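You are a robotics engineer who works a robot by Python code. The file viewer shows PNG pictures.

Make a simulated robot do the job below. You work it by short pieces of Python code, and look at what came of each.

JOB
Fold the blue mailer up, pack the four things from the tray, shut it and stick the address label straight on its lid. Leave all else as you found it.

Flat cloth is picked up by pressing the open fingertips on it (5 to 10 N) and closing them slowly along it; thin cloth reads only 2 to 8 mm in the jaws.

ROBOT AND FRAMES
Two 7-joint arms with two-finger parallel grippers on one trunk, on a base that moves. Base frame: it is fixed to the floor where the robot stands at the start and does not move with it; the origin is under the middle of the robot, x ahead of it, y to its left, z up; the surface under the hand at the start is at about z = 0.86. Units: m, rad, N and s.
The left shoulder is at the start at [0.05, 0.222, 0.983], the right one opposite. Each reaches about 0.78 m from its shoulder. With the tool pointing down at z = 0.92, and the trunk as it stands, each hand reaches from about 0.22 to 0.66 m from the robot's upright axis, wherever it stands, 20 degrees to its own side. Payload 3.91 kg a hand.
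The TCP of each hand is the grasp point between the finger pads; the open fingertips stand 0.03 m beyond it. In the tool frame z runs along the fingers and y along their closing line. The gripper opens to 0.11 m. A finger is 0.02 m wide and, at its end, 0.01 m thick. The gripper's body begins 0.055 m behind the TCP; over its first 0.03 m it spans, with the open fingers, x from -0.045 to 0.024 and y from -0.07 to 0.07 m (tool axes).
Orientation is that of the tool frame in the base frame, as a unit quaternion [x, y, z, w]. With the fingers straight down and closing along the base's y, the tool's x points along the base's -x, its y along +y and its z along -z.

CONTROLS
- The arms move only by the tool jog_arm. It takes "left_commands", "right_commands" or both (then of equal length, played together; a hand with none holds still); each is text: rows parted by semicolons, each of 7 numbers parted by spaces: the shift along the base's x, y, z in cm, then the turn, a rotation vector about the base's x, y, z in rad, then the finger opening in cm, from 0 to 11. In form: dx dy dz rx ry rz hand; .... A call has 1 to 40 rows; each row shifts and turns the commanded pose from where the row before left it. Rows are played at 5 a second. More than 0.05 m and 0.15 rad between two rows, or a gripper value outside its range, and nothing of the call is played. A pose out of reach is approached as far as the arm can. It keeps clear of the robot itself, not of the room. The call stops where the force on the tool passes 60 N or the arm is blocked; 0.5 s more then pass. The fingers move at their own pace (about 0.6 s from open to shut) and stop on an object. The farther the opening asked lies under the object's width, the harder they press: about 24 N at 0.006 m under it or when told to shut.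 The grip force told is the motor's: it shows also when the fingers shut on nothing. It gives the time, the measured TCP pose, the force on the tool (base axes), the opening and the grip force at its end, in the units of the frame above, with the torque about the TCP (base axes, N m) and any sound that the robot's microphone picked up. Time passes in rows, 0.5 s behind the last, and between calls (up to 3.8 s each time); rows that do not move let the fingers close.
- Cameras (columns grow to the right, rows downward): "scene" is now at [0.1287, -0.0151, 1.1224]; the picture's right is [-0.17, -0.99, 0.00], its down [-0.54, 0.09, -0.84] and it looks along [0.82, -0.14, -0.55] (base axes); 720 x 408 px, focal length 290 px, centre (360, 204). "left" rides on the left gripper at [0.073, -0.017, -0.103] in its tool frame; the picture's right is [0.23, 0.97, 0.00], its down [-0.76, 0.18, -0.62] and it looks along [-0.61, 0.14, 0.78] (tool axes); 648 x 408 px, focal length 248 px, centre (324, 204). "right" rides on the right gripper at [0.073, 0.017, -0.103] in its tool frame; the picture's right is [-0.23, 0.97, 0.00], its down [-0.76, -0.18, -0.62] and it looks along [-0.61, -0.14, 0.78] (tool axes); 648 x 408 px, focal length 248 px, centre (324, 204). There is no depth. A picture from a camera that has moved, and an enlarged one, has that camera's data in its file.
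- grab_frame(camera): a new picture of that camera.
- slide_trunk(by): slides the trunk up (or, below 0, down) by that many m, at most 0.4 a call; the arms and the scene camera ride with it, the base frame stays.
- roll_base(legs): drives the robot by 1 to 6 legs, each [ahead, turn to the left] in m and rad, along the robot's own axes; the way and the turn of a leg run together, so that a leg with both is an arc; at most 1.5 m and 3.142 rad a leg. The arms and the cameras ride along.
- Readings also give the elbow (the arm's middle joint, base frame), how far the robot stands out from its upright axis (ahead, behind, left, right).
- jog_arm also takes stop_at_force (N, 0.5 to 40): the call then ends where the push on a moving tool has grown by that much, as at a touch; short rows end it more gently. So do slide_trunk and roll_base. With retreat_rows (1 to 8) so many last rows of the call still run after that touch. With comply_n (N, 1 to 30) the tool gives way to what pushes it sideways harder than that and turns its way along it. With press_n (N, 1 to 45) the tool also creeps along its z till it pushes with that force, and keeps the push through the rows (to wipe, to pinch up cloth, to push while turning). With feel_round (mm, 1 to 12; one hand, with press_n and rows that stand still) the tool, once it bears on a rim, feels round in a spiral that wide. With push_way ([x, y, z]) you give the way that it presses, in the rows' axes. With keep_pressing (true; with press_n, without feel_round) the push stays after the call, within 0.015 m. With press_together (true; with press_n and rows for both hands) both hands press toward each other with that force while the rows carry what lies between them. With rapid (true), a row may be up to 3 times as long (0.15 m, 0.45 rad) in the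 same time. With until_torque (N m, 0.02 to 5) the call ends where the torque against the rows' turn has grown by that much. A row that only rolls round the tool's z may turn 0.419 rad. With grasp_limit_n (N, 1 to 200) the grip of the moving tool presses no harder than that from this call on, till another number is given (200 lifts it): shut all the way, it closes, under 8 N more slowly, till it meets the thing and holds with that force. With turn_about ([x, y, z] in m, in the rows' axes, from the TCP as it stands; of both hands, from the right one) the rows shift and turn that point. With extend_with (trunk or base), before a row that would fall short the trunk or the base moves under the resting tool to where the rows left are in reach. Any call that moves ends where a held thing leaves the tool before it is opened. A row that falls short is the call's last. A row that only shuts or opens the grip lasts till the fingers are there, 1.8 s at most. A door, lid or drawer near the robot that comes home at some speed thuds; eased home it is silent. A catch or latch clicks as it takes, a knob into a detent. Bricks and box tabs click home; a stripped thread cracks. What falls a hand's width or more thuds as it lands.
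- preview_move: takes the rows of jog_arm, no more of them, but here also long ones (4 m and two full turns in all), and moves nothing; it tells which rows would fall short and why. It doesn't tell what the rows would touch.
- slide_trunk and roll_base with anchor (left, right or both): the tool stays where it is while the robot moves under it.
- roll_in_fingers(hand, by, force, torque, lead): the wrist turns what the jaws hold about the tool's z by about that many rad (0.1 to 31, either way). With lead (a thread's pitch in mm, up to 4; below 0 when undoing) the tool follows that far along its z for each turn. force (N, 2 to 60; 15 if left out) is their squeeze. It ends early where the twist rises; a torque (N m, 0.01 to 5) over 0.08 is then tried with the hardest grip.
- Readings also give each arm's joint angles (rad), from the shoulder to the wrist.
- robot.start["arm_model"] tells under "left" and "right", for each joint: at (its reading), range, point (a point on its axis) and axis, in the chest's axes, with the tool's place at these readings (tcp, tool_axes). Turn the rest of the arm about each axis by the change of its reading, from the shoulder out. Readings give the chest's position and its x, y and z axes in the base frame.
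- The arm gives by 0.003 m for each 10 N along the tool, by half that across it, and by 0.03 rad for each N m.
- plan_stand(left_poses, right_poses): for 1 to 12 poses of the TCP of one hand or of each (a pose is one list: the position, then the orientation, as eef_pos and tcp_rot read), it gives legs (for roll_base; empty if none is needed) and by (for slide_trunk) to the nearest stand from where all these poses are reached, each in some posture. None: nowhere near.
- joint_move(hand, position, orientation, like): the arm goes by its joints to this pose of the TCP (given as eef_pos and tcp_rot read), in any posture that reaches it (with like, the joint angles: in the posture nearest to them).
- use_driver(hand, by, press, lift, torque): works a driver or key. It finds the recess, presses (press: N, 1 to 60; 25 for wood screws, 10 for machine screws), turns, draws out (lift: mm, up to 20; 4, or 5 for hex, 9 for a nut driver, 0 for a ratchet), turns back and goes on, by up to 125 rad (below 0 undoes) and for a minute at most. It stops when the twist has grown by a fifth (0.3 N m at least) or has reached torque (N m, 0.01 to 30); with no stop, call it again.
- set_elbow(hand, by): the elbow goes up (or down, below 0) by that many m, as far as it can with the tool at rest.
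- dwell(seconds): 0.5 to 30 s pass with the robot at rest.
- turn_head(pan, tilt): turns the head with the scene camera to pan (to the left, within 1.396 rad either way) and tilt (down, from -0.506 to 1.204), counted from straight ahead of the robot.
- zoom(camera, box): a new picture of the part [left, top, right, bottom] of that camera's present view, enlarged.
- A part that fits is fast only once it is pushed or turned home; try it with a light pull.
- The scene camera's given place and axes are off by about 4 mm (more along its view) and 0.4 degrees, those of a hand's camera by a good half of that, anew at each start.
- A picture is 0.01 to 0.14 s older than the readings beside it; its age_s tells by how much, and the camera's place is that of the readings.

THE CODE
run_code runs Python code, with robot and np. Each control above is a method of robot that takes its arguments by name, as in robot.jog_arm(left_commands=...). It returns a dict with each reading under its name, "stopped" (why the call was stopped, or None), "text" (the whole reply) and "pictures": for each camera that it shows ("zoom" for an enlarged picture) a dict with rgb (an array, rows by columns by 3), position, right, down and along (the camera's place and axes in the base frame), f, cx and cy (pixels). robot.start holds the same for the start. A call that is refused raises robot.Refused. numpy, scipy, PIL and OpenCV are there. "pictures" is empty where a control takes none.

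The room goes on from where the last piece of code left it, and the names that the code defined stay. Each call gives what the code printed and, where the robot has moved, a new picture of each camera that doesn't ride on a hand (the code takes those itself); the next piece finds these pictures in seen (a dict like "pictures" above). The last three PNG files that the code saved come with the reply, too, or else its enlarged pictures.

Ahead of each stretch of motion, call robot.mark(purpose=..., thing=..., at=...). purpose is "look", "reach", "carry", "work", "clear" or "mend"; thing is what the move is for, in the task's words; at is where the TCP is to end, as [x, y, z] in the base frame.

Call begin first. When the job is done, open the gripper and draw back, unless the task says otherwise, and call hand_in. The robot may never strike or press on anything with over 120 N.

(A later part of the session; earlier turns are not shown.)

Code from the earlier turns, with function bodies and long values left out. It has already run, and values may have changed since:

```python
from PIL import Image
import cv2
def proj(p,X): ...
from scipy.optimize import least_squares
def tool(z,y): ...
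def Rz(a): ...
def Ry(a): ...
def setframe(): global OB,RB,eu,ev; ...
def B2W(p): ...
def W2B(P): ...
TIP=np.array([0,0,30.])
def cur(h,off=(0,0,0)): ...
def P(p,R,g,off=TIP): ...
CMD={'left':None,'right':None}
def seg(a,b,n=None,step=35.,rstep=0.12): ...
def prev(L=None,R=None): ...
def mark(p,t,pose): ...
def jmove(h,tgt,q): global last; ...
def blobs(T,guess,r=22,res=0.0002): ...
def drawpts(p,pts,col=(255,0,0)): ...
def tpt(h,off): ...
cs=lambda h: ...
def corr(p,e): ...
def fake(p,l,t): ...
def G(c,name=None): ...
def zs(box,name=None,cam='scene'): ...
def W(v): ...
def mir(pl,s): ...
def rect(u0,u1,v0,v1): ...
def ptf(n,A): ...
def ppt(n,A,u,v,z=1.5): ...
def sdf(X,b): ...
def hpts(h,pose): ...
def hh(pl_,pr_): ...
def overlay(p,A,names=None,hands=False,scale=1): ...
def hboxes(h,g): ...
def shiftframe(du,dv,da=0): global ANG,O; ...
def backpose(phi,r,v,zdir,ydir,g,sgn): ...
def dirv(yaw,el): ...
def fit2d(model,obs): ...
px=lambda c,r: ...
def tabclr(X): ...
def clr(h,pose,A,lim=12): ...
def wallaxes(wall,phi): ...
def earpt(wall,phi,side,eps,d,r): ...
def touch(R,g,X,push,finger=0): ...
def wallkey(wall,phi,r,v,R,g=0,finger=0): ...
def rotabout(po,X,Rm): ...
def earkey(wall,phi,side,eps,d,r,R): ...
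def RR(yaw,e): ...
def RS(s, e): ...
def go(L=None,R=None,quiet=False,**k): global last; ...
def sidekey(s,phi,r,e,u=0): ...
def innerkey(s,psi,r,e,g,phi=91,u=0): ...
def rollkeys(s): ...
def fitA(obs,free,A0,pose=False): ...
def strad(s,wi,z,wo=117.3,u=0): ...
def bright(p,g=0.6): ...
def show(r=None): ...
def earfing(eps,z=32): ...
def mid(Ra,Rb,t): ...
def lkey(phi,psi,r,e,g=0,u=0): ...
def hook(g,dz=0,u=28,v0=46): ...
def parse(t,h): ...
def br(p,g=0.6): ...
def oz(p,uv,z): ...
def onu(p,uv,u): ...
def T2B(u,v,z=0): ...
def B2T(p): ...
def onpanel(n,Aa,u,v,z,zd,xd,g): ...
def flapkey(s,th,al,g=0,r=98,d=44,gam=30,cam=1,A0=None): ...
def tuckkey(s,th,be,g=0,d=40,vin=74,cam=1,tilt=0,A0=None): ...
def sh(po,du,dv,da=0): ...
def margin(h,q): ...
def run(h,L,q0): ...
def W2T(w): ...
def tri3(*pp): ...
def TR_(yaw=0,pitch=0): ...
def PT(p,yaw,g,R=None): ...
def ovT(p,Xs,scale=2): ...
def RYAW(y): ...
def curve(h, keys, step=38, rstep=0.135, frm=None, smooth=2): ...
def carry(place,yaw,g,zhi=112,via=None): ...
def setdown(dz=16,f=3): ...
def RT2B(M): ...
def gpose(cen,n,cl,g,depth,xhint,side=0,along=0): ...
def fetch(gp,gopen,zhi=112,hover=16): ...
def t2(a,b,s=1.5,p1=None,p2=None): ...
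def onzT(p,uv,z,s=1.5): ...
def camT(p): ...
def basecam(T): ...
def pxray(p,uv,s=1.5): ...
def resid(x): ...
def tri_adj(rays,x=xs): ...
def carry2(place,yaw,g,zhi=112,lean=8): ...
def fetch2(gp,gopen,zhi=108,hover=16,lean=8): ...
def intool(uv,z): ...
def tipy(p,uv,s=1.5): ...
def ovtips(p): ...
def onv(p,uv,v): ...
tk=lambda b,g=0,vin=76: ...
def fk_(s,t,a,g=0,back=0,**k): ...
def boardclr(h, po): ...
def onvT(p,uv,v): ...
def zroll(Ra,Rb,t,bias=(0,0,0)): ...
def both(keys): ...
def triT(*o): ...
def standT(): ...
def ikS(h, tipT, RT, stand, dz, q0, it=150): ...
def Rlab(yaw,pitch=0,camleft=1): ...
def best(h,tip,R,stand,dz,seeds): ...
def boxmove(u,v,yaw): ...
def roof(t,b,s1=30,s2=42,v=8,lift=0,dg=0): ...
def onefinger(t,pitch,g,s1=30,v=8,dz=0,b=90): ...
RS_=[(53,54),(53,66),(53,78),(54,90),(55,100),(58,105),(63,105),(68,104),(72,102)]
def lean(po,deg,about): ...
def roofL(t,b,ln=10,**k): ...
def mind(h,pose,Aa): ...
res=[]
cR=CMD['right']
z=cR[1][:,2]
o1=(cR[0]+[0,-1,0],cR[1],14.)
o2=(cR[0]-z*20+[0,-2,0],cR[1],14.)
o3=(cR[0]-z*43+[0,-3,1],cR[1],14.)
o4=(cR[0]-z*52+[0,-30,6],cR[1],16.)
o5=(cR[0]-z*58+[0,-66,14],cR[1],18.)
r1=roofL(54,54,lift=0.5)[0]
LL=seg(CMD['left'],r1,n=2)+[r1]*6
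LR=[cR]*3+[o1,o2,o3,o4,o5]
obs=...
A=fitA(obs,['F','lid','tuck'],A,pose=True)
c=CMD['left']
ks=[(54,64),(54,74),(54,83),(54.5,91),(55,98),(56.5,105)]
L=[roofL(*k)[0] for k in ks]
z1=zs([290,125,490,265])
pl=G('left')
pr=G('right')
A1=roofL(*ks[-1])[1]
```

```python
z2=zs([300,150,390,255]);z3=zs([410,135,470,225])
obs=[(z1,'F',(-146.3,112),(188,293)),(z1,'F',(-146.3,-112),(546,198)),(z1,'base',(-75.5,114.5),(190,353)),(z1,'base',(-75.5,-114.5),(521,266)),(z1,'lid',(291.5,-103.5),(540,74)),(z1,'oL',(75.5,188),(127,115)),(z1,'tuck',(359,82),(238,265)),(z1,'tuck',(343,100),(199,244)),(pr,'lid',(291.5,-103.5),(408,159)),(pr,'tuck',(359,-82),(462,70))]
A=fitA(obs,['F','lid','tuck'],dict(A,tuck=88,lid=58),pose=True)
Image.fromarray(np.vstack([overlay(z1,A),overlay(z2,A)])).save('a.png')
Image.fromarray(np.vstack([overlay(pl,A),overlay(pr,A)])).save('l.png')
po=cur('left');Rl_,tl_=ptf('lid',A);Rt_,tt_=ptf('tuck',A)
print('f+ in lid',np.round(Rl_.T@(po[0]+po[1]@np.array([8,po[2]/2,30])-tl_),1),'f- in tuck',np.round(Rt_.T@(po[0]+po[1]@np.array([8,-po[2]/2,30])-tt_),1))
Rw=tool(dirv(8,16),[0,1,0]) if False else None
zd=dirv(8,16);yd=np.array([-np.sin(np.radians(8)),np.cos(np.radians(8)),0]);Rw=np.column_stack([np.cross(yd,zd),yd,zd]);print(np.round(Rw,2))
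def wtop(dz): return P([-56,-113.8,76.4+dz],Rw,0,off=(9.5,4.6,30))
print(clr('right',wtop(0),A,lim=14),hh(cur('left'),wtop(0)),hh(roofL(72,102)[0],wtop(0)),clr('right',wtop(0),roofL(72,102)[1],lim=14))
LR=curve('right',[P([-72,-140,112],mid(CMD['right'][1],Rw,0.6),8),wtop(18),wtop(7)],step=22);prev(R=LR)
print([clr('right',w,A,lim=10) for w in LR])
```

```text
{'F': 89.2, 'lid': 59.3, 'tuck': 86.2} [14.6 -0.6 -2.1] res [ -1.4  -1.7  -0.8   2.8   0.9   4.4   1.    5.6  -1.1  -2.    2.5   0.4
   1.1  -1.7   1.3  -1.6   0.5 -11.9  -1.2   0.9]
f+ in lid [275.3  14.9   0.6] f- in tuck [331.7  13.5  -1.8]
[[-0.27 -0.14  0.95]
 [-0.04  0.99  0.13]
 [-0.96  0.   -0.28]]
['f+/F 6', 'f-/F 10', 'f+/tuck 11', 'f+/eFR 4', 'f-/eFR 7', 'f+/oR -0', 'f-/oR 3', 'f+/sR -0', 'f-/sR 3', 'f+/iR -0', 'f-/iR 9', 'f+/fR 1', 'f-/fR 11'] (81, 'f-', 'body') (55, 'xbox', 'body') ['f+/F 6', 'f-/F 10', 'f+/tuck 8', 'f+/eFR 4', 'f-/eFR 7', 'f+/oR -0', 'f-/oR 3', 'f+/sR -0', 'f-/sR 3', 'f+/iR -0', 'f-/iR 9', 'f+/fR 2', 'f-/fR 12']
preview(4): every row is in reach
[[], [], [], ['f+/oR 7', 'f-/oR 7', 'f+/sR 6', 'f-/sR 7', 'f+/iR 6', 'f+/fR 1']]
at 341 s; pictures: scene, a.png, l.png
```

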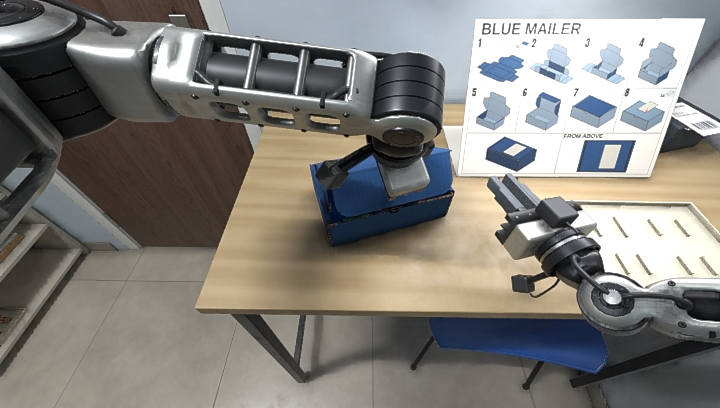

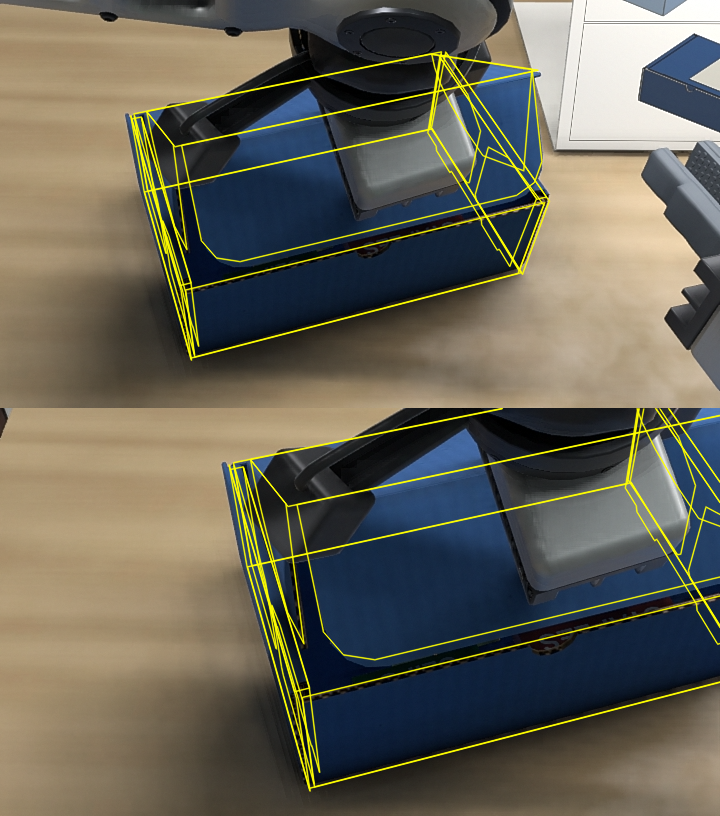

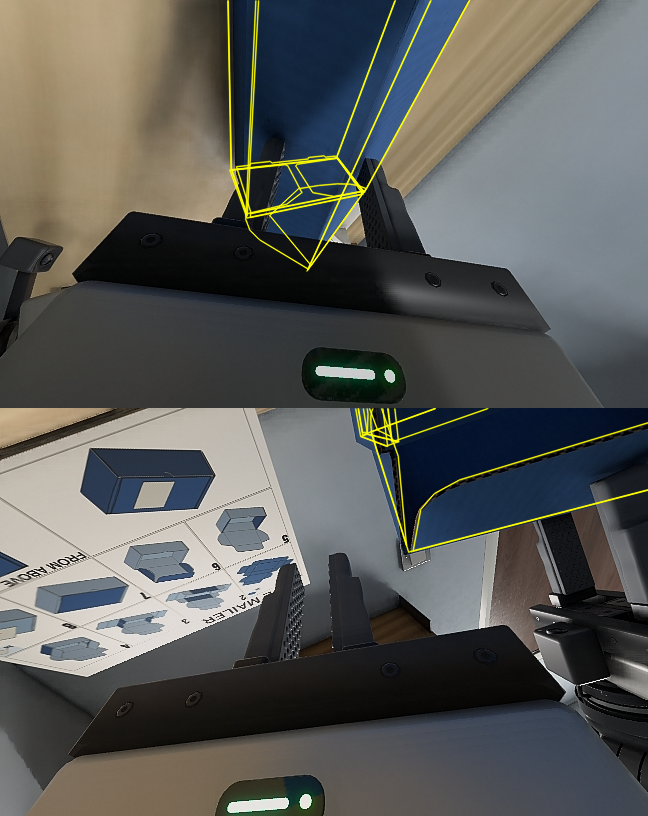

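```python
za=zs([305,205,375,255]);zb=zs([415,140,475,225]);zc=zs([350,60,490,170],cam='right')
Image.fromarray(np.vstack([br(za,0.7),br(zb,0.7)])).save('a.png');Image.fromarray(br(zc,0.6)).save('b.png')
def fitP(obs,free,A0,apply=True,tilt=True):
    def f(x):
        A_=dict(A0);A_.update(dict(zip(free,x)));r=[]
        for p,n,(u,v),uv in obs:
            X=ppt(n,A_,u,v)
            if tilt:X=Ry(x[-4])@(X-[74,0,0])+[74,0,0]
            X=Rz(x[-1])@X+[x[-3],x[-2],0]
            uu,w=proj(p,B2W(X));r+=list((uu-np.array(uv))/p['f']*w*1000)
        return np.r_[r,[0.15*(x[i]-A0[k]) for i,k in enumerate(free) if k in('B','F')],0.01*x[-4]]
    s=least_squares(f,[A0.get(k,0.) for k in free]+[0,0,0,0])
    A_=dict(A0);A_.update({k:round(float(x),1) for k,x in zip(free,s.x)});print({k:A_[k] for k in free},'tilt,du,dv,da',np.round(s.x[len(free):],1),'res',np.round(s.fun,1))
    if apply:shiftframe(*s.x[-3:])
    return A_
obs[8]=(pr,'lid',(291.5,-103.5),(409,146))
A_=fitP(obs,['F','B','lid','tuck'],dict(A,F=86,B=87),apply=False)
```

```text
{'F': 83.2, 'B': 93.9, 'lid': 54.5, 'tuck': 89.2} tilt,du,dv,da [1.9 1.9 1.4 0.6] res [-1.4 -1.1  0.8  1.1 -0.3  1.1  0.1  0.2 -0.7 -1.2 -0.3 -1.2  1.   0.1
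  1.3  0.5  1.2 -0.1 -0.8 -0.3 -0.4  1.   0. ]
at 341 s; pictures: a.png, b.png
```

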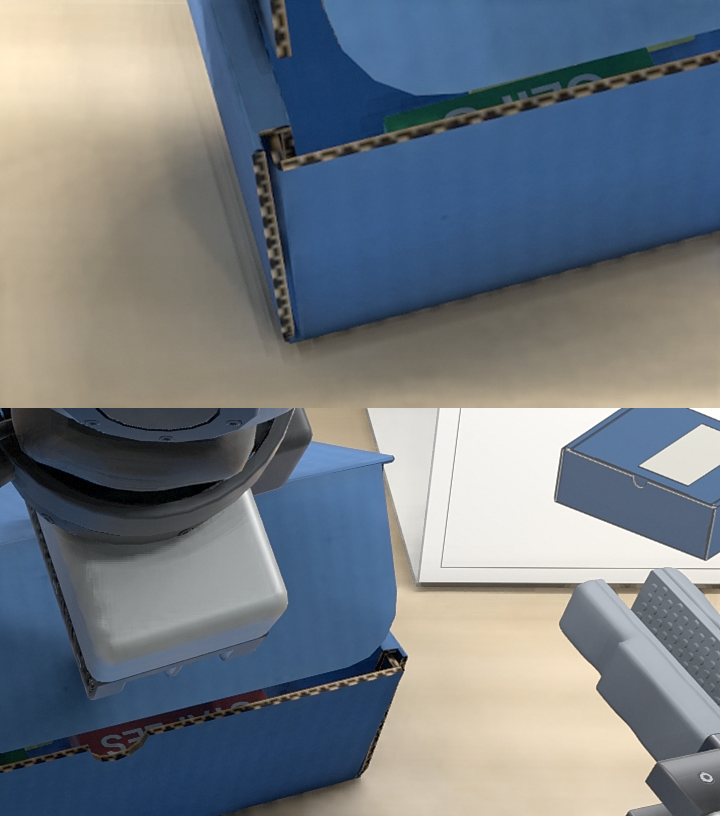

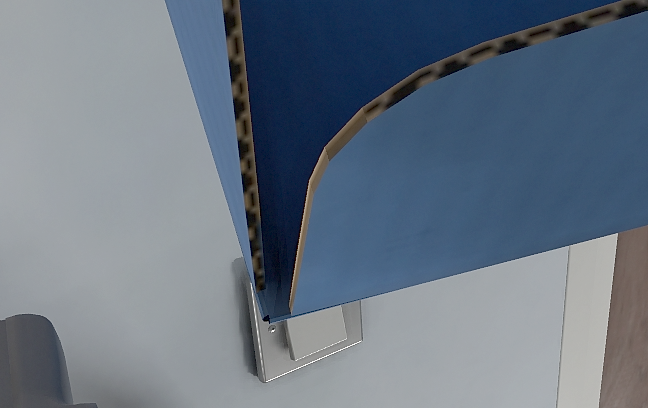

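```python
A=fitP(obs,['F','lid','tuck'],dict(A,F=86,B=87.5))
def wtop(dz): return P([-67.5,-113.3,76.4+dz],Rw,0,off=(9.5,4.6,30))
print(clr('right',wtop(0),A,lim=10),clr('right',wtop(0),roofL(72,102)[1],lim=10))
LR=curve('right',[P([-84,-138,114],mid(CMD['right'][1],Rw,0.6),8),wtop(24),wtop(13)],step=22)
mark('work','right wall of the mailer',wtop(0))
go(R=LR)
pr=G('right');zb=zs([415,140,495,235])
Image.fromarray(np.vstack([br(zb,0.7),overlay(zb,A)])).save('a.png');Image.fromarray(overlay(pr,A,scale=2)).save('b.png')
```

```text
{'F': 85.0, 'lid': 62.1, 'tuck': 83.6} tilt,du,dv,da [ 1.9 -0.2  0.9  0.3] res [-1.5 -1.6  1.1  1.5  0.1  2.5  1.4  2.3 -3.  -1.4  0.9 -0.3  0.9 -0.5
  1.  -0.4 -0.1 -4.1 -0.6  0.1 -0.2  0. ]
['f+/F 4', 'f-/F 8', 'f+/eFR 3', 'f-/eFR 6', 'f+/oR -0', 'f-/oR 2', 'f+/sR -0', 'f-/sR 2', 'f+/iR -1', 'f-/iR 9', 'f+/fR 10'] ['f+/F 4', 'f-/F 8', 'f+/tuck 6', 'f+/eFR 3', 'f-/eFR 6', 'f+/oR -0', 'f-/oR 2', 'f+/sR -0', 'f-/sR 2', 'f+/iR -1', 'f-/iR 9', 'f+/fR 9']
left tip [-50.4, 5.7, 135.1] z [ 0.47 -0.16 -0.87] y [0.88 0.02 0.47] g 46.7 F [-1.1  0.3  1.6] T [-0.01  0.06 -0.01] gf 0.4 q [ 1.61  0.14 -1.66  1.8   1.08 -1.51  0.4 ]
right tip [-63.1, -116.8, 98.6] z [ 0.95  0.13 -0.28] y [-0.14  0.99  0.  ] g 0.0 F [ 0.2  0.8 -0.1] T [ 0.    0.   -0.02] gf 18.7 q [ 1.39  1.14 -2.12  2.21 -0.64 -0.78  2.  ]
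stopped: None ['time: 342.4']
at 342 s; pictures: scene, a.png, b.png
```

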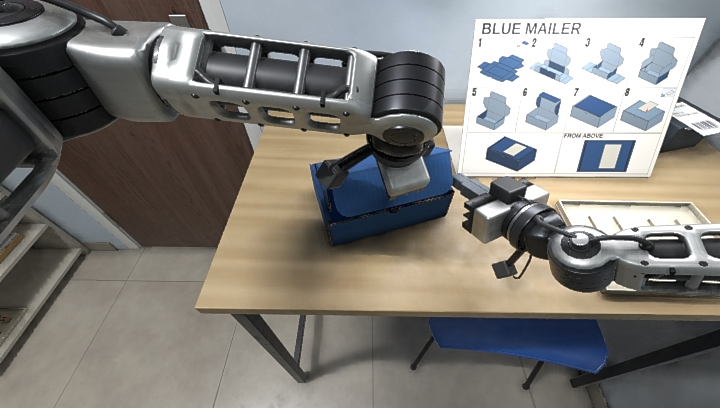

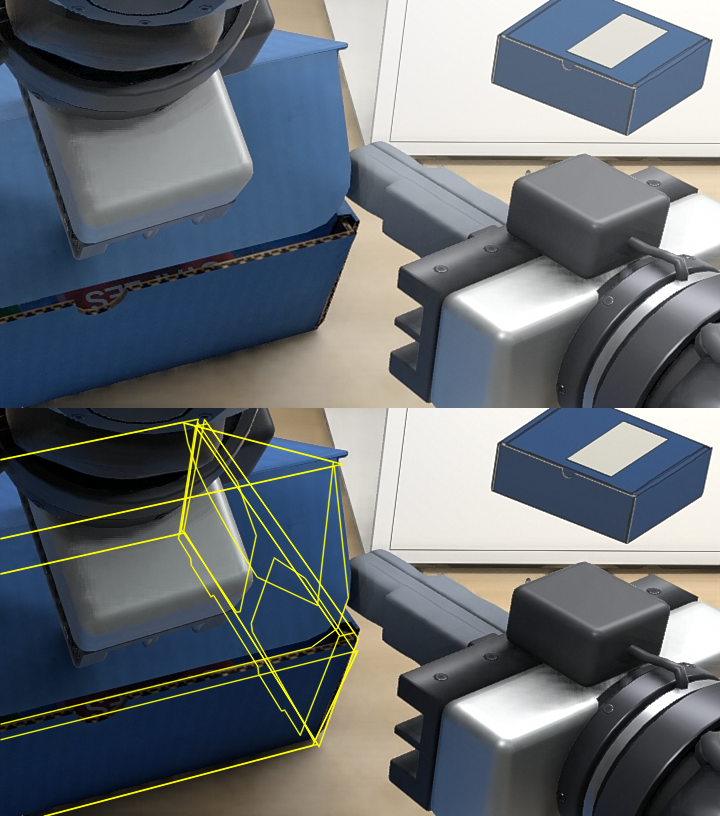

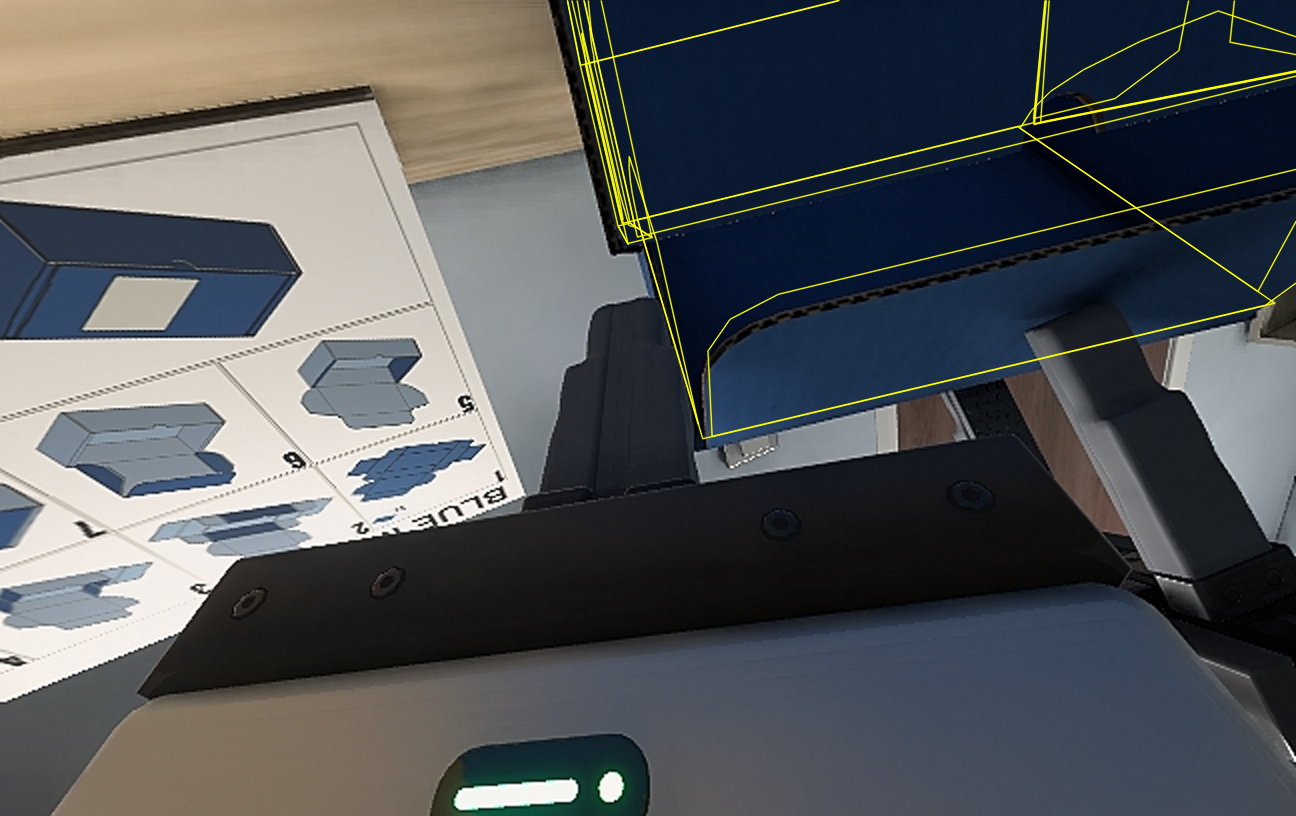

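```python
w0=wtop(-4);w0=(w0[0]+[0,-1.3,0],w0[1],0.)
go(R=seg(CMD['right'],w0,n=3),stop_at_force=9)
po=cur('right');print('contact',np.round(po[0]+po[1]@np.array([9.5,4.6,30]),1))
if (po[0]+po[1]@np.array([9.5,4.6,30]))[2]>73:
    c=CMD['right'];b=(c[0]-[0,0,2],c[1],0.)
    go(R=[b,b,b],press_n=18,push_way=[0,0,-1],keep_pressing=True)
    po=cur('right');print('contact',np.round(po[0]+po[1]@np.array([9.5,4.6,30]),1))
pr=G('right');pl=G('left');z1=zs([290,125,490,265])
Image.fromarray(br(z1,0.75)).save('a.png');Image.fromarray(cv2.resize(br(pr,0.6),None,fx=2,fy=2,interpolation=cv2.INTER_CUBIC)).save('b.png');Image.fromarray(cv2.resize(br(pl,0.6),None,fx=2,fy=2,interpolation=cv2.INTER_CUBIC)).save('c.png')
```

```text
left tip [-50.8, 5.7, 135.1] z [ 0.47 -0.16 -0.87] y [0.88 0.02 0.47] g 46.8 F [-2.4 -0.4  0.3] T [0.03 0.11 0.06] gf 0.4 q [ 1.61  0.14 -1.66  1.8   1.08 -1.51  0.4 ]
right tip [-62.1, -118.1, 85.3] z [ 0.95  0.13 -0.27] y [-0.13  0.99  0.  ] g 0.0 F [ 0.  -1.   1.9] T [ 0.03 -0.06 -0.03] gf 19.3 q [ 1.34  1.12 -2.1   2.18 -0.71 -0.78  2.05]
stopped: stopped in row 3 (right hand): the force on the tool changed by as much as was asked; the commanded pose now lies on the row's line, as far along as the tool got ['time: 343.9']
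contact [ -65.3 -113.8   76.1]
left tip [-51.9, 5.4, 135.9] z [ 0.47 -0.16 -0.87] y [0.88 0.02 0.47] g 46.7 F [-2.2 -0.5  1.5] T [-0.03  0.06  0.  ] gf 0.2 q [ 1.61  0.14 -1.66  1.8   1.08 -1.51  0.4 ]
right tip [-63.5, -116.8, 85.1] z [ 0.96  0.14 -0.25] y [-0.15  0.99 -0.  ] g 0.0 F [-2.2 -1.5 15.9] T [ 0.11 -0.44 -0.01] gf 18.7 q [ 1.32  1.12 -2.1   2.16 -0.75 -0.78  2.06]
stopped: None ['time: 344.8', 'right_still pressing with: 18']
contact [ -66.5 -112.6   75.9]
at 345 s; pictures: scene, a.png, b.png, c.png
```

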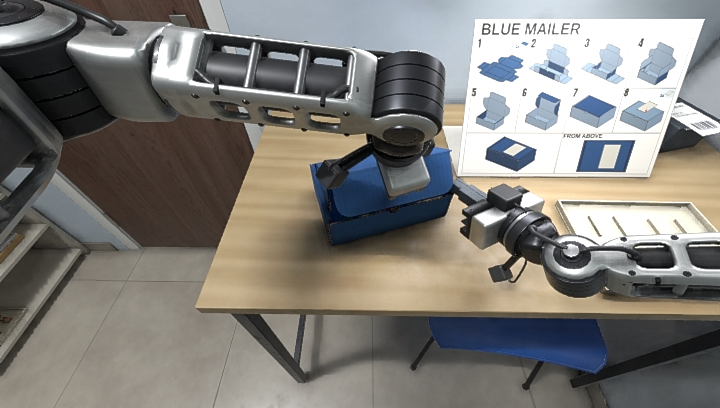

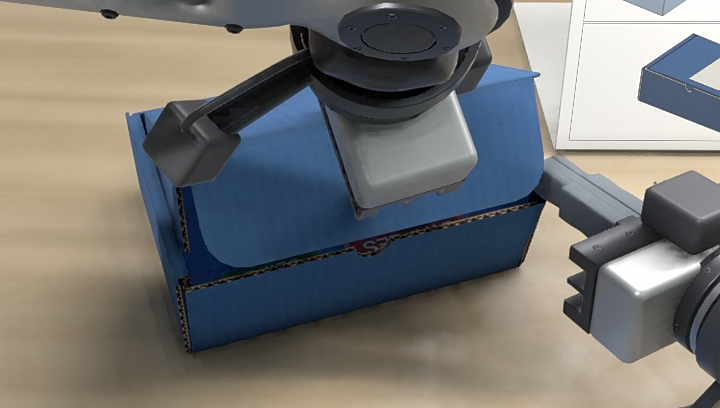

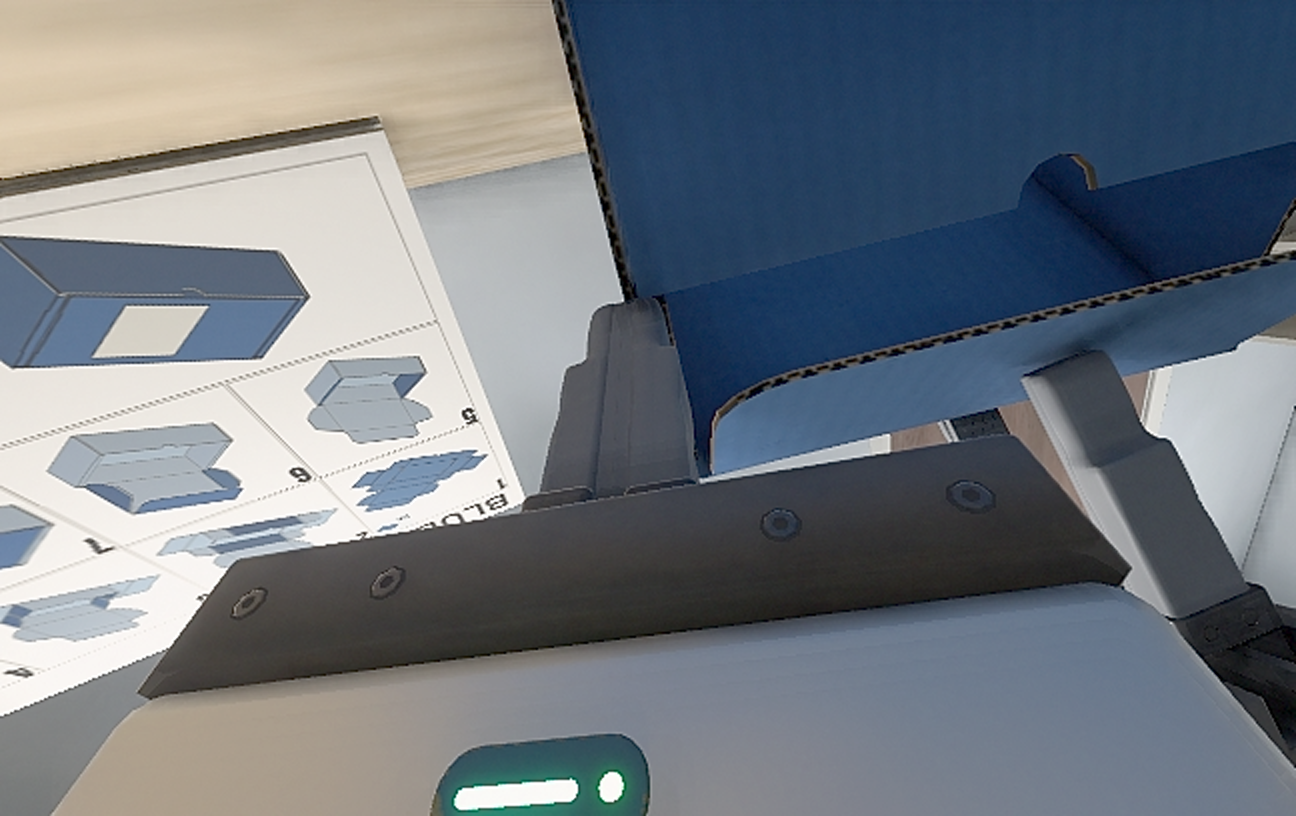

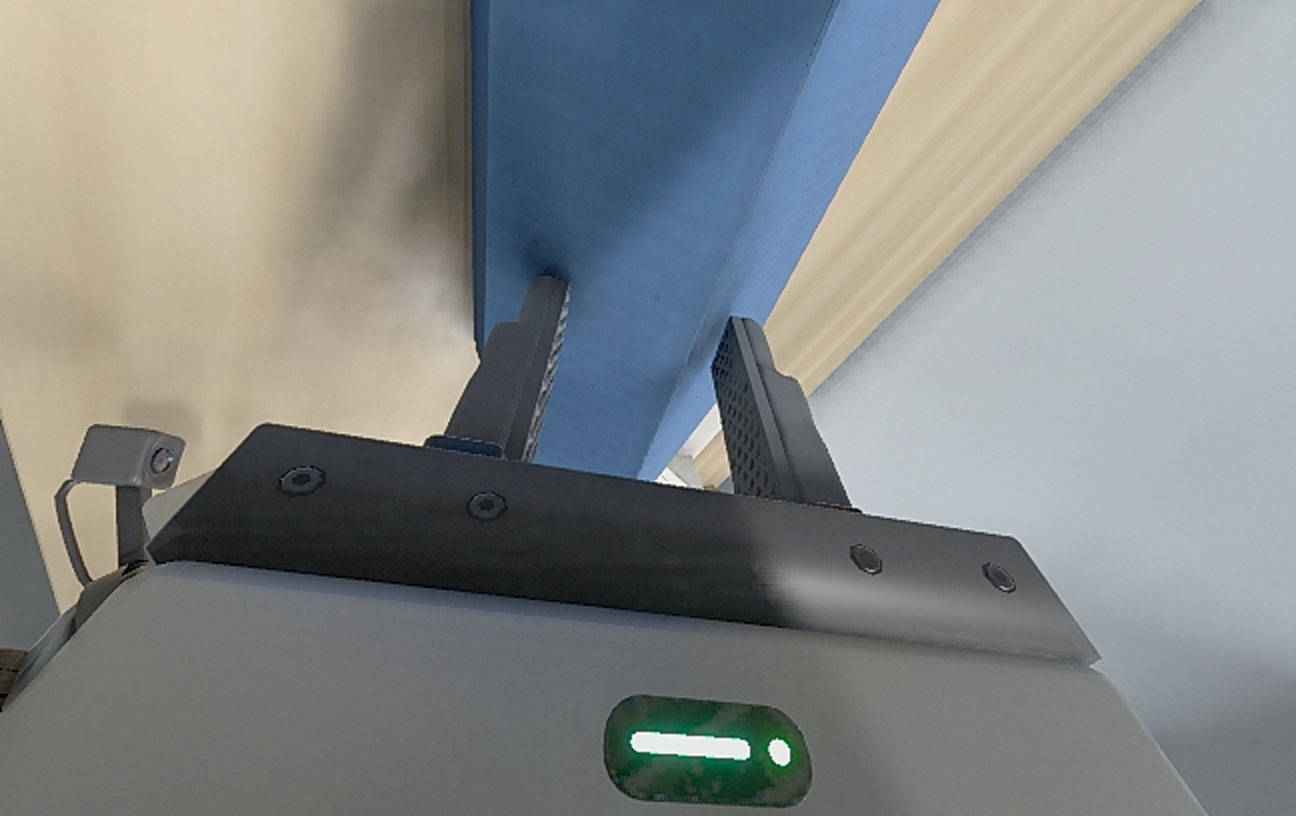

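```python
def fitL(obs,lines,free,A0,apply=True,pri=0.15):
    def f(x):
        A_=dict(A0);A_.update(dict(zip(free,x)));r=[];T=lambda X:Rz(x[-1])@X+[x[-3],x[-2],0]
        for p,n,(u,v),uv in obs:
            uu,w=proj(p,B2W(T(ppt(n,A_,u,v))));r+=list((uu-np.array(uv))/p['f']*w*1000)
        for p,n,u,zz,uv in lines:
            a,b=T(ppt(n,A_,u,-50,zz)),T(ppt(n,A_,u,50,zz));o=W2B(p['position'])
            d=RB.T@(np.array(p['along'])+np.array(p['right'])*(uv[0]-p['cx'])/p['f']+np.array(p['down'])*(uv[1]-p['cy'])/p['f']);nn=np.cross(b-a,d);r.append((a-o)@nn/np.linalg.norm(nn))
        return np.r_[r,[pri*(x[i]-A0[k]) for i,k in enumerate(free) if k in('B','F')]]
    s=least_squares(f,[A0.get(k,0.) for k in free]+[0,0,0])
    A_=dict(A0);A_.update({k:round(float(x),1) for k,x in zip(free,s.x)});print({k:A_[k] for k in free},'du,dv,da',np.round(s.x[len(free):],1),'res',np.round(s.fun,1))
    if apply:shiftframe(*s.x[-3:])
    return A_
obs=[(z1,'F',(-146.3,112),(188,291)),(z1,'F',(-146.3,-112),(543,202)),(z1,'base',(-75.5,114.5),(190,351)),(z1,'base',(-75.5,-114.5),(520,264)),(z1,'lid',(291.5,-103.5),(539,74)),(z1,'oL',(75.5,188),(128,115)),(z1,'tuck',(359,82),(240,267)),(pr,'tuck',(359,-82),(388,188))]
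lines=[(pl,'tuck',359,0.15,(243.5,5)),(pl,'tuck',359,0.15,(242,165)),(pl,'F',-146.3,0.15,(235.5,5)),(pl,'F',-146.3,0.15,(237,165)),(pl,'tuck',291.5,0.15,(416,3)),(pl,'tuck',291.5,0.15,(325,232)),(pl,'lid',147,0.15,(469,2)),(pl,'lid',147,0.15,(336,224)),(pr,'F',-146.3,0.15,(400,131)),(pr,'F',-146.3,0.15,(600,83)),(pr,'tuck',359,1.5,(500,160)),(pr,'tuck',359,1.5,(630,131))]
A=fitL(obs,lines,['F','B','lid','tuck'],dict(A,F=86,B=87))
def state():
    po=cur('left');Rl_,tl_=ptf('lid',A);Rt_,tt_=ptf('tuck',A)
    print('f+ in lid',np.round(Rl_.T@(po[0]+po[1]@np.array([8,po[2]/2,30])-tl_),1),'f- in tuck',np.round(Rt_.T@(po[0]+po[1]@np.array([8,-po[2]/2,30])-tt_),1))
    H=ppt('lid',A,147,0);print('hinge',H.round(1),'tuck tip',ppt('tuck',A,359,0,0.15).round(1),'F top inner',ppt('F',A,-146.3,0,2.85).round(1),'rho',np.linalg.norm(ppt('tuck',A,359,0,0.15)-H).round(1),'room',np.linalg.norm(ppt('F',A,-146.3,0,2.85)-H).round(1))
state()
Image.fromarray(np.vstack([overlay(pl,A),overlay(pr,A)])).save('l.png');Image.fromarray(overlay(z1,A)).save('a.png')
```

```text
{'F': 81.0, 'B': 100.6, 'lid': 43.6, 'tuck': 93.1} du,dv,da [ 4.8 -0.5 -0.3] res [-0.5  3.7  2.9  4.7 -0.7  1.3 -1.1  3.2  3.8 -0.7  0.7 -2.9  0.6 -1.2
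  3.2 -0.5 -0.8 -0.1 -4.5 -3.6 -1.   2.6  6.6 -8.5  2.1  2.3 -0.7  0.5
 -0.8  2. ]
f+ in lid [267.5  14.1  -0.8] f- in tuck [331.2  12.7   2.9]
hinge [60.6  0.  73.3] tuck tip [-94.2   0.  101.7] F top inner [-84.    0.   73.1] rho 157.4 room 144.5
at 345 s; pictures: l.png, a.png
```

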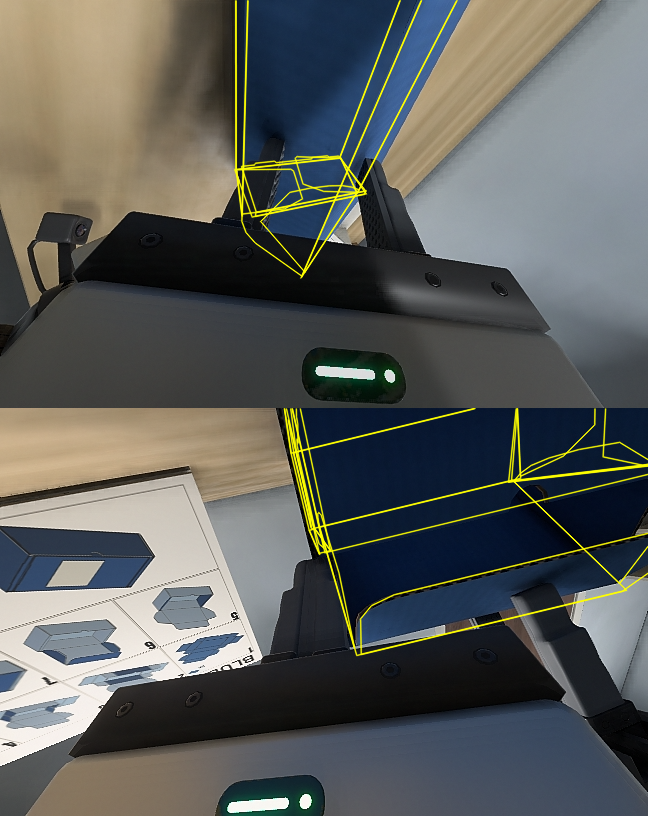

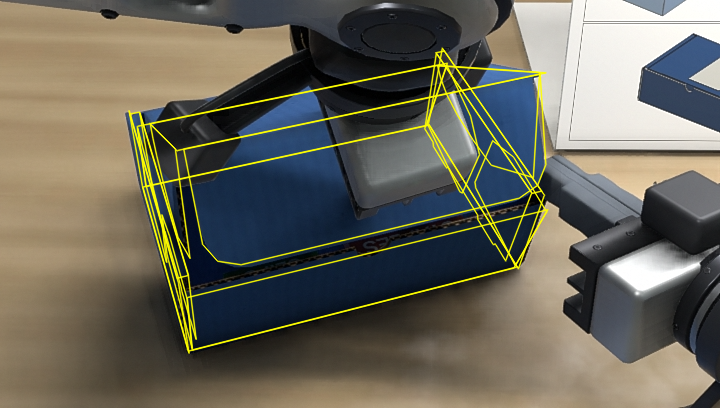

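```python
lines[2]=(pl,'base',-75.3,1.0,(235.5,5));lines[3]=(pl,'base',-75.3,1.0,(237,165))
A=fitL(obs,lines,['F','B','lid','tuck'],dict(A,F=86,B=87,lid=58,tuck=88),pri=0.3)
state()
Image.fromarray(np.vstack([overlay(pl,A),overlay(pr,A)])).save('l.png');Image.fromarray(overlay(z1,A)).save('a.png')
```

```text
{'F': 84.2, 'B': 100.7, 'lid': 43.6, 'tuck': 92.4} du,dv,da [ 0.9 -0.3  0. ] res [-1.4 -0.5  0.9  0.8 -0.6  0.5 -1.3  2.5  3.7 -0.7  0.8 -3.5  0.8 -1.2
  2.9 -0.5 -0.7 -0.   0.2  1.5 -1.1  2.5  6.2 -9.   2.5  2.7 -0.7  0.6
 -0.5  4.1]
f+ in lid [268.1  14.4  -0.6] f- in tuck [331.3  13.    2.7]
hinge [60.4  0.  73.2] tuck tip [-95.1   0.  101.9] F top inner [-80.    0.   73.6] rho 158.1 room 140.4
at 345 s; pictures: l.png, a.png
```

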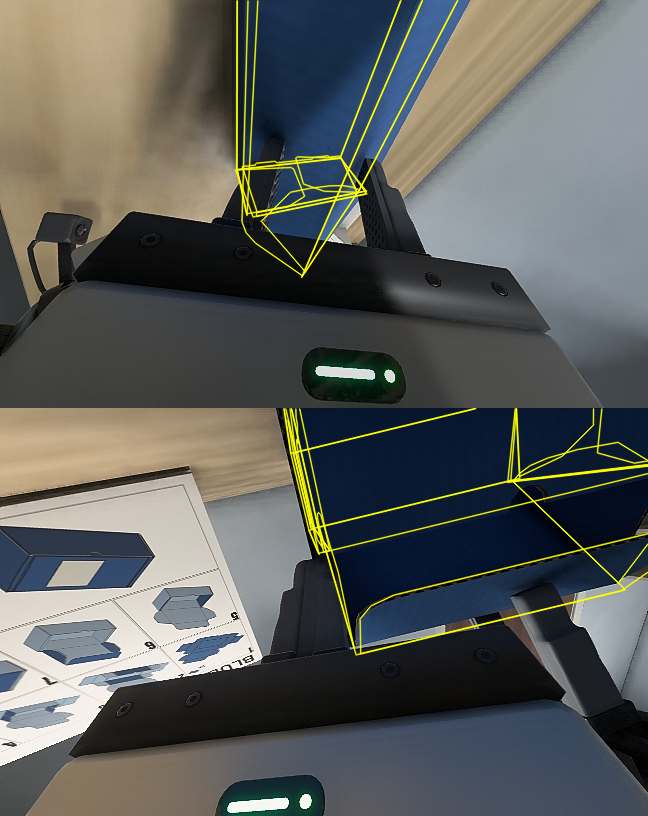

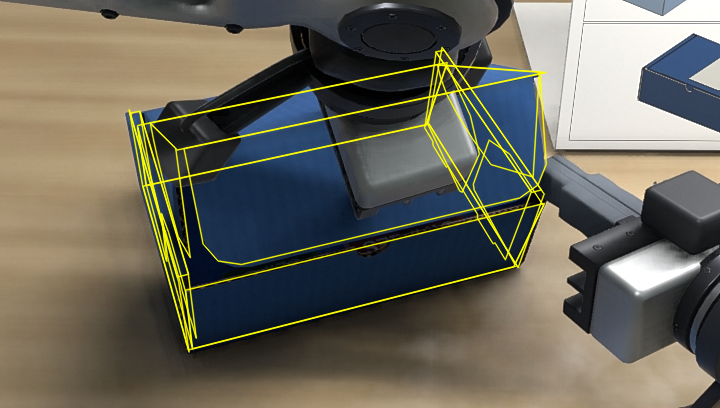

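```python
lines[7]=(pl,'lid',147,0.15,(400,127))
A=fitL(obs,lines,['F','B','lid','tuck'],dict(A,F=86,B=87,lid=58,tuck=88),pri=0.3)
state()
Image.fromarray(np.vstack([overlay(pl,A),overlay(pr,A)])).save('l.png');Image.fromarray(overlay(z1,A)).save('a.png')
```

```text
{'F': 84.3, 'B': 93.4, 'lid': 53.6, 'tuck': 83.9} du,dv,da [-0.   0.2  0.7] res [-0.3  0.4  0.9 -0.5  0.5  1.6 -1.3  1.2 -0.2 -1.4 -0.1 -2.3  2.2 -0.3
  1.6 -0.9  0.3 -0.1  0.8  0.2 -1.1  1.5  0.4 -1.   2.7  2.6 -0.3  0.6
 -0.5  1.9]
f+ in lid [274.8  14.6  -0.5] f- in tuck [ 3.308e+02  1.380e+01 -2.000e-01]
hinge [69.7  0.  74.4] tuck tip [-95.1   0.  101.5] F top inner [-79.8   0.   73.6] rho 167.0 room 149.5
at 345 s; pictures: l.png, a.png
```

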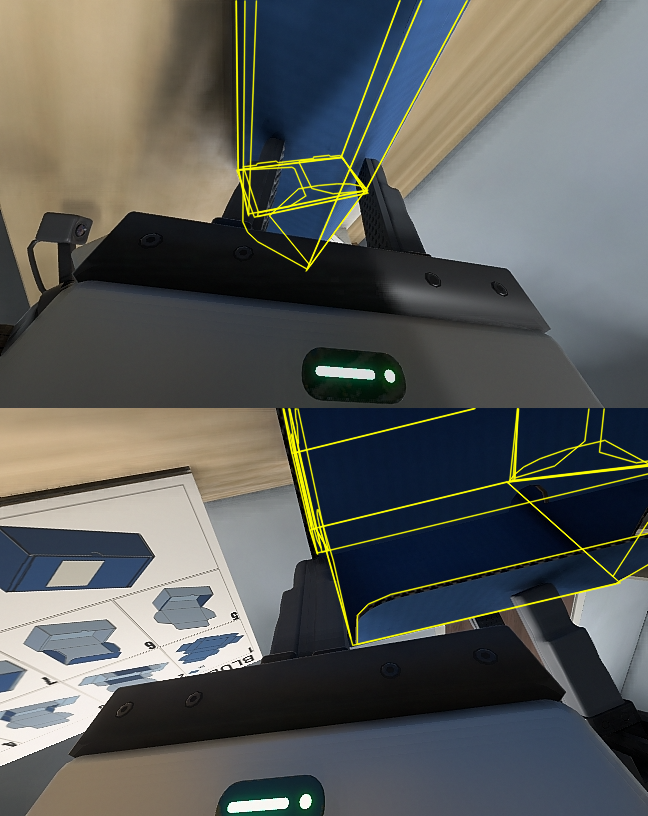

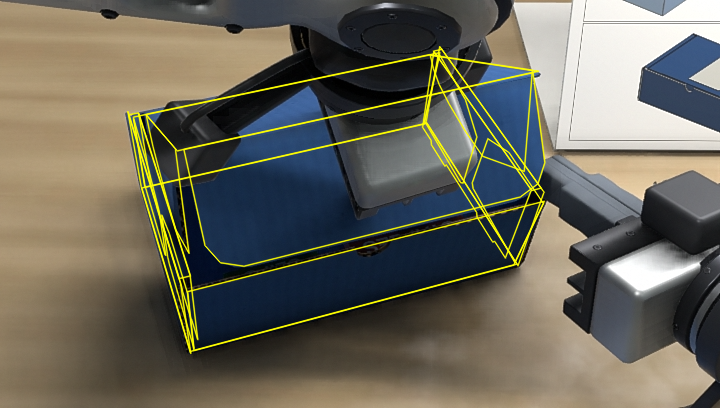

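```python
A.update(B=87.)
ks=[(59.5,90,21,40),(59.5,96,24,40),(60,101,27,40),(61,106,29,40)]
L=[roofL(t,b,s1=s1,s2=s2)[0] for t,b,s1,s2 in ks]
c=CMD['left'];print(np.round(c[0]+c[1]@TIP,1),c[2])
for w in L:print(np.round(w[0]+w[1]@TIP,1),np.round(w[1][:,2],2),round(w[2],1),hh(w,cur('right'))[0])
L=[(w[0],w[1],c[2]) for w in L]
print(np.round(ppt('tuck',roofL(61,106)[1],359,0,0.15),1))
mark('work','tuck flap of the lid',roofL(72,103)[0])
go(L=L)
pr=G('right');pl=G('left');z1=zs([290,125,490,265])
A1=roofL(61,106)[1]
Image.fromarray(np.vstack([br(z1,0.75),overlay(z1,A1)])).save('a.png')
def big(p,A_=None,names=('tuck','F','lid')):
    q=dict(p,rgb=br(p,0.6));return overlay(q,A_ or A,names=names if A_ else [],scale=2)
Image.fromarray(big(pr,A1)).save('b.png');Image.fromarray(big(pl,A1)).save('c.png')
```

```text
[-56.    6.7 135.7] 46.94827347615289
[-45.8   8.1 133.8] [ 0.46 -0.17 -0.87] 47.0 91
[-42.8   8.1 131.9] [ 0.48 -0.17 -0.86] 46.4 89
[-40.5   8.1 129.2] [ 0.49 -0.17 -0.85] 45.8 87
[-39.    8.1 126. ] [ 0.53 -0.17 -0.83] 44.6 83
[-64.6   0.   86.5]
left off by [-3.2  0.3  0.1]
left tip [-43.6, 7.9, 127.1] z [ 0.52 -0.18 -0.83] y [ 0.85 -0.01  0.53] g 47.0 F [-3.8 -1.3  2.5] T [0.   0.16 0.01] gf 0.8 q [ 1.61  0.15 -1.71  1.8   0.99 -1.48  0.39]
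right tip [-69.8, -115.6, 85.1] z [ 0.96  0.13 -0.25] y [-0.14  0.99 -0.  ] g 0.0 F [-1.7 -0.7 16.2] T [ 0.11 -0.42 -0.02] gf 18.8 q [ 1.32  1.12 -2.1   2.16 -0.75 -0.78  2.06]
stopped: None ['time: 346.0', 'right_still pressing with: 18']
at 346 s; pictures: scene, a.png, b.png, c.png
```

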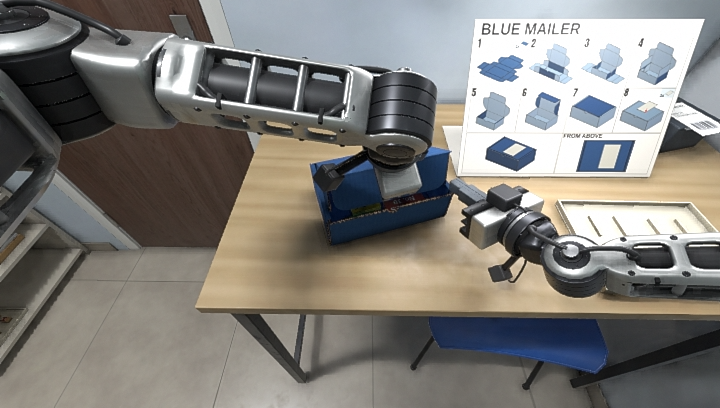

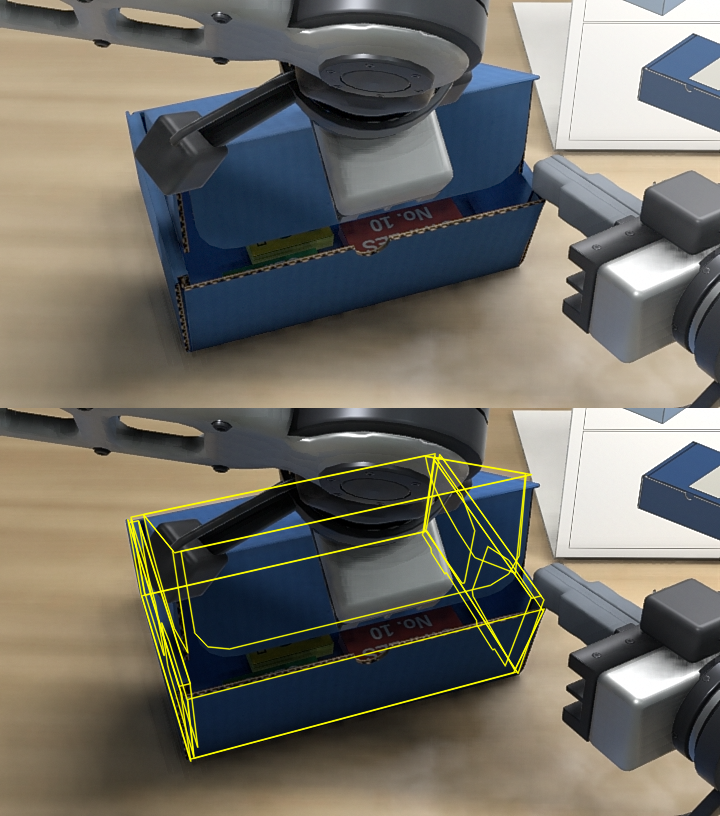

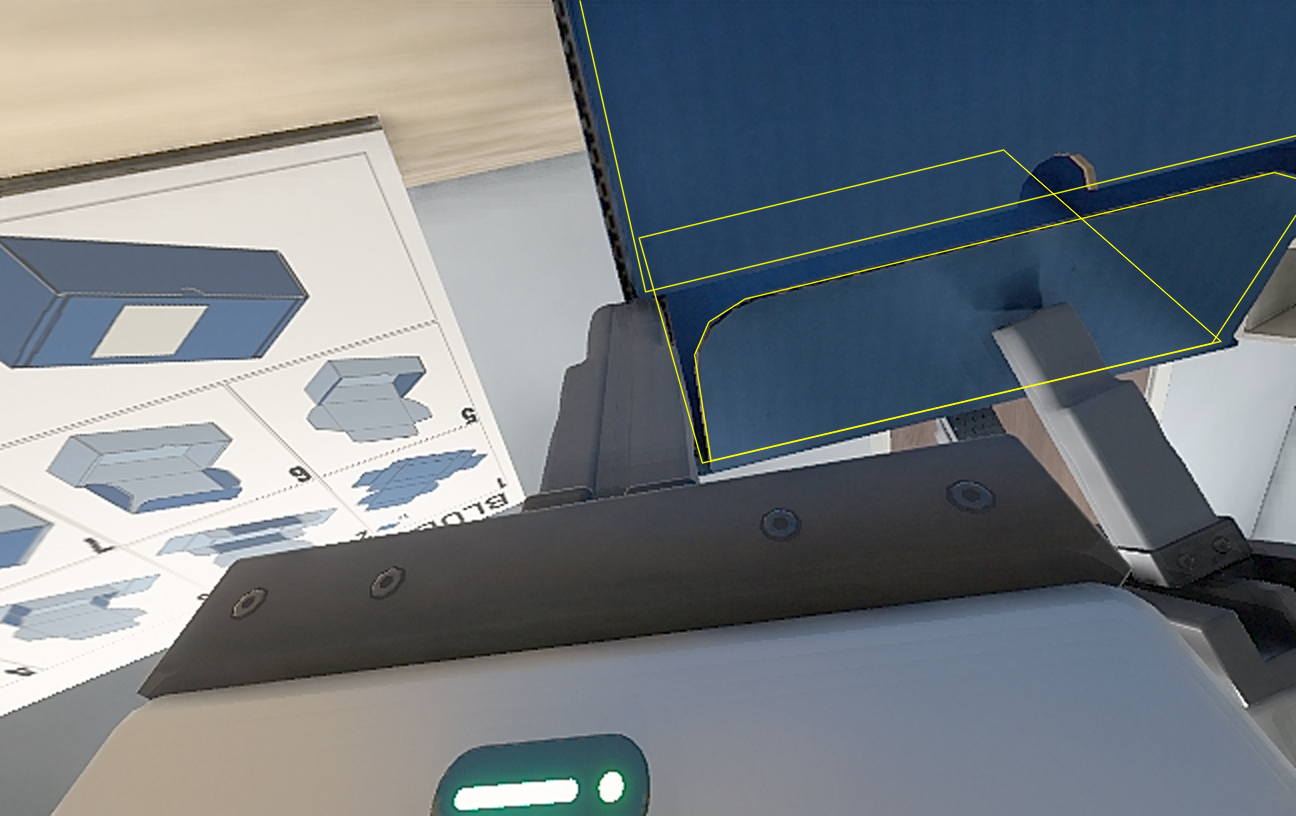

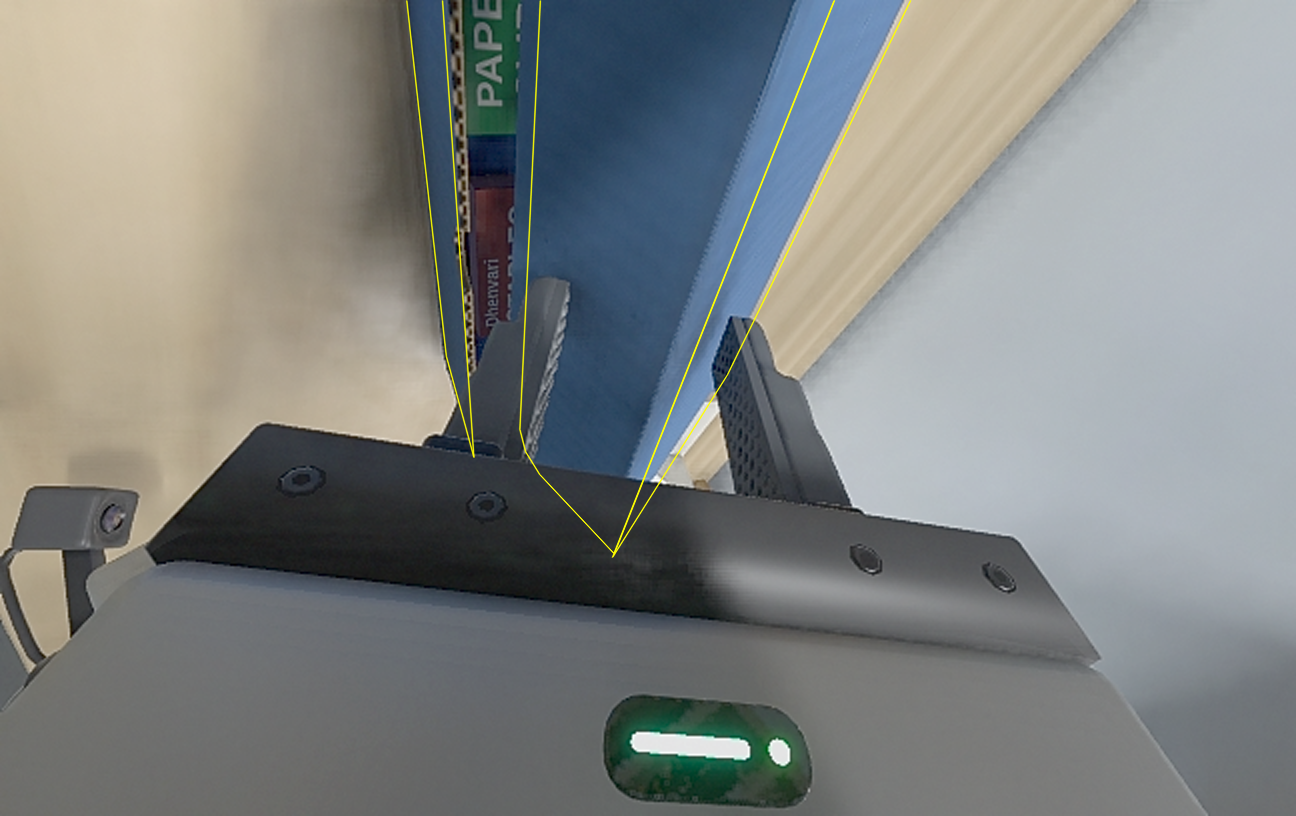

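```python
import inspect
pl=G('left','l.png');pr=G('right','r.png');ps=G('scene','s.png')
```

```text
at 346 s; pictures: l.png, r.png, s.png
```

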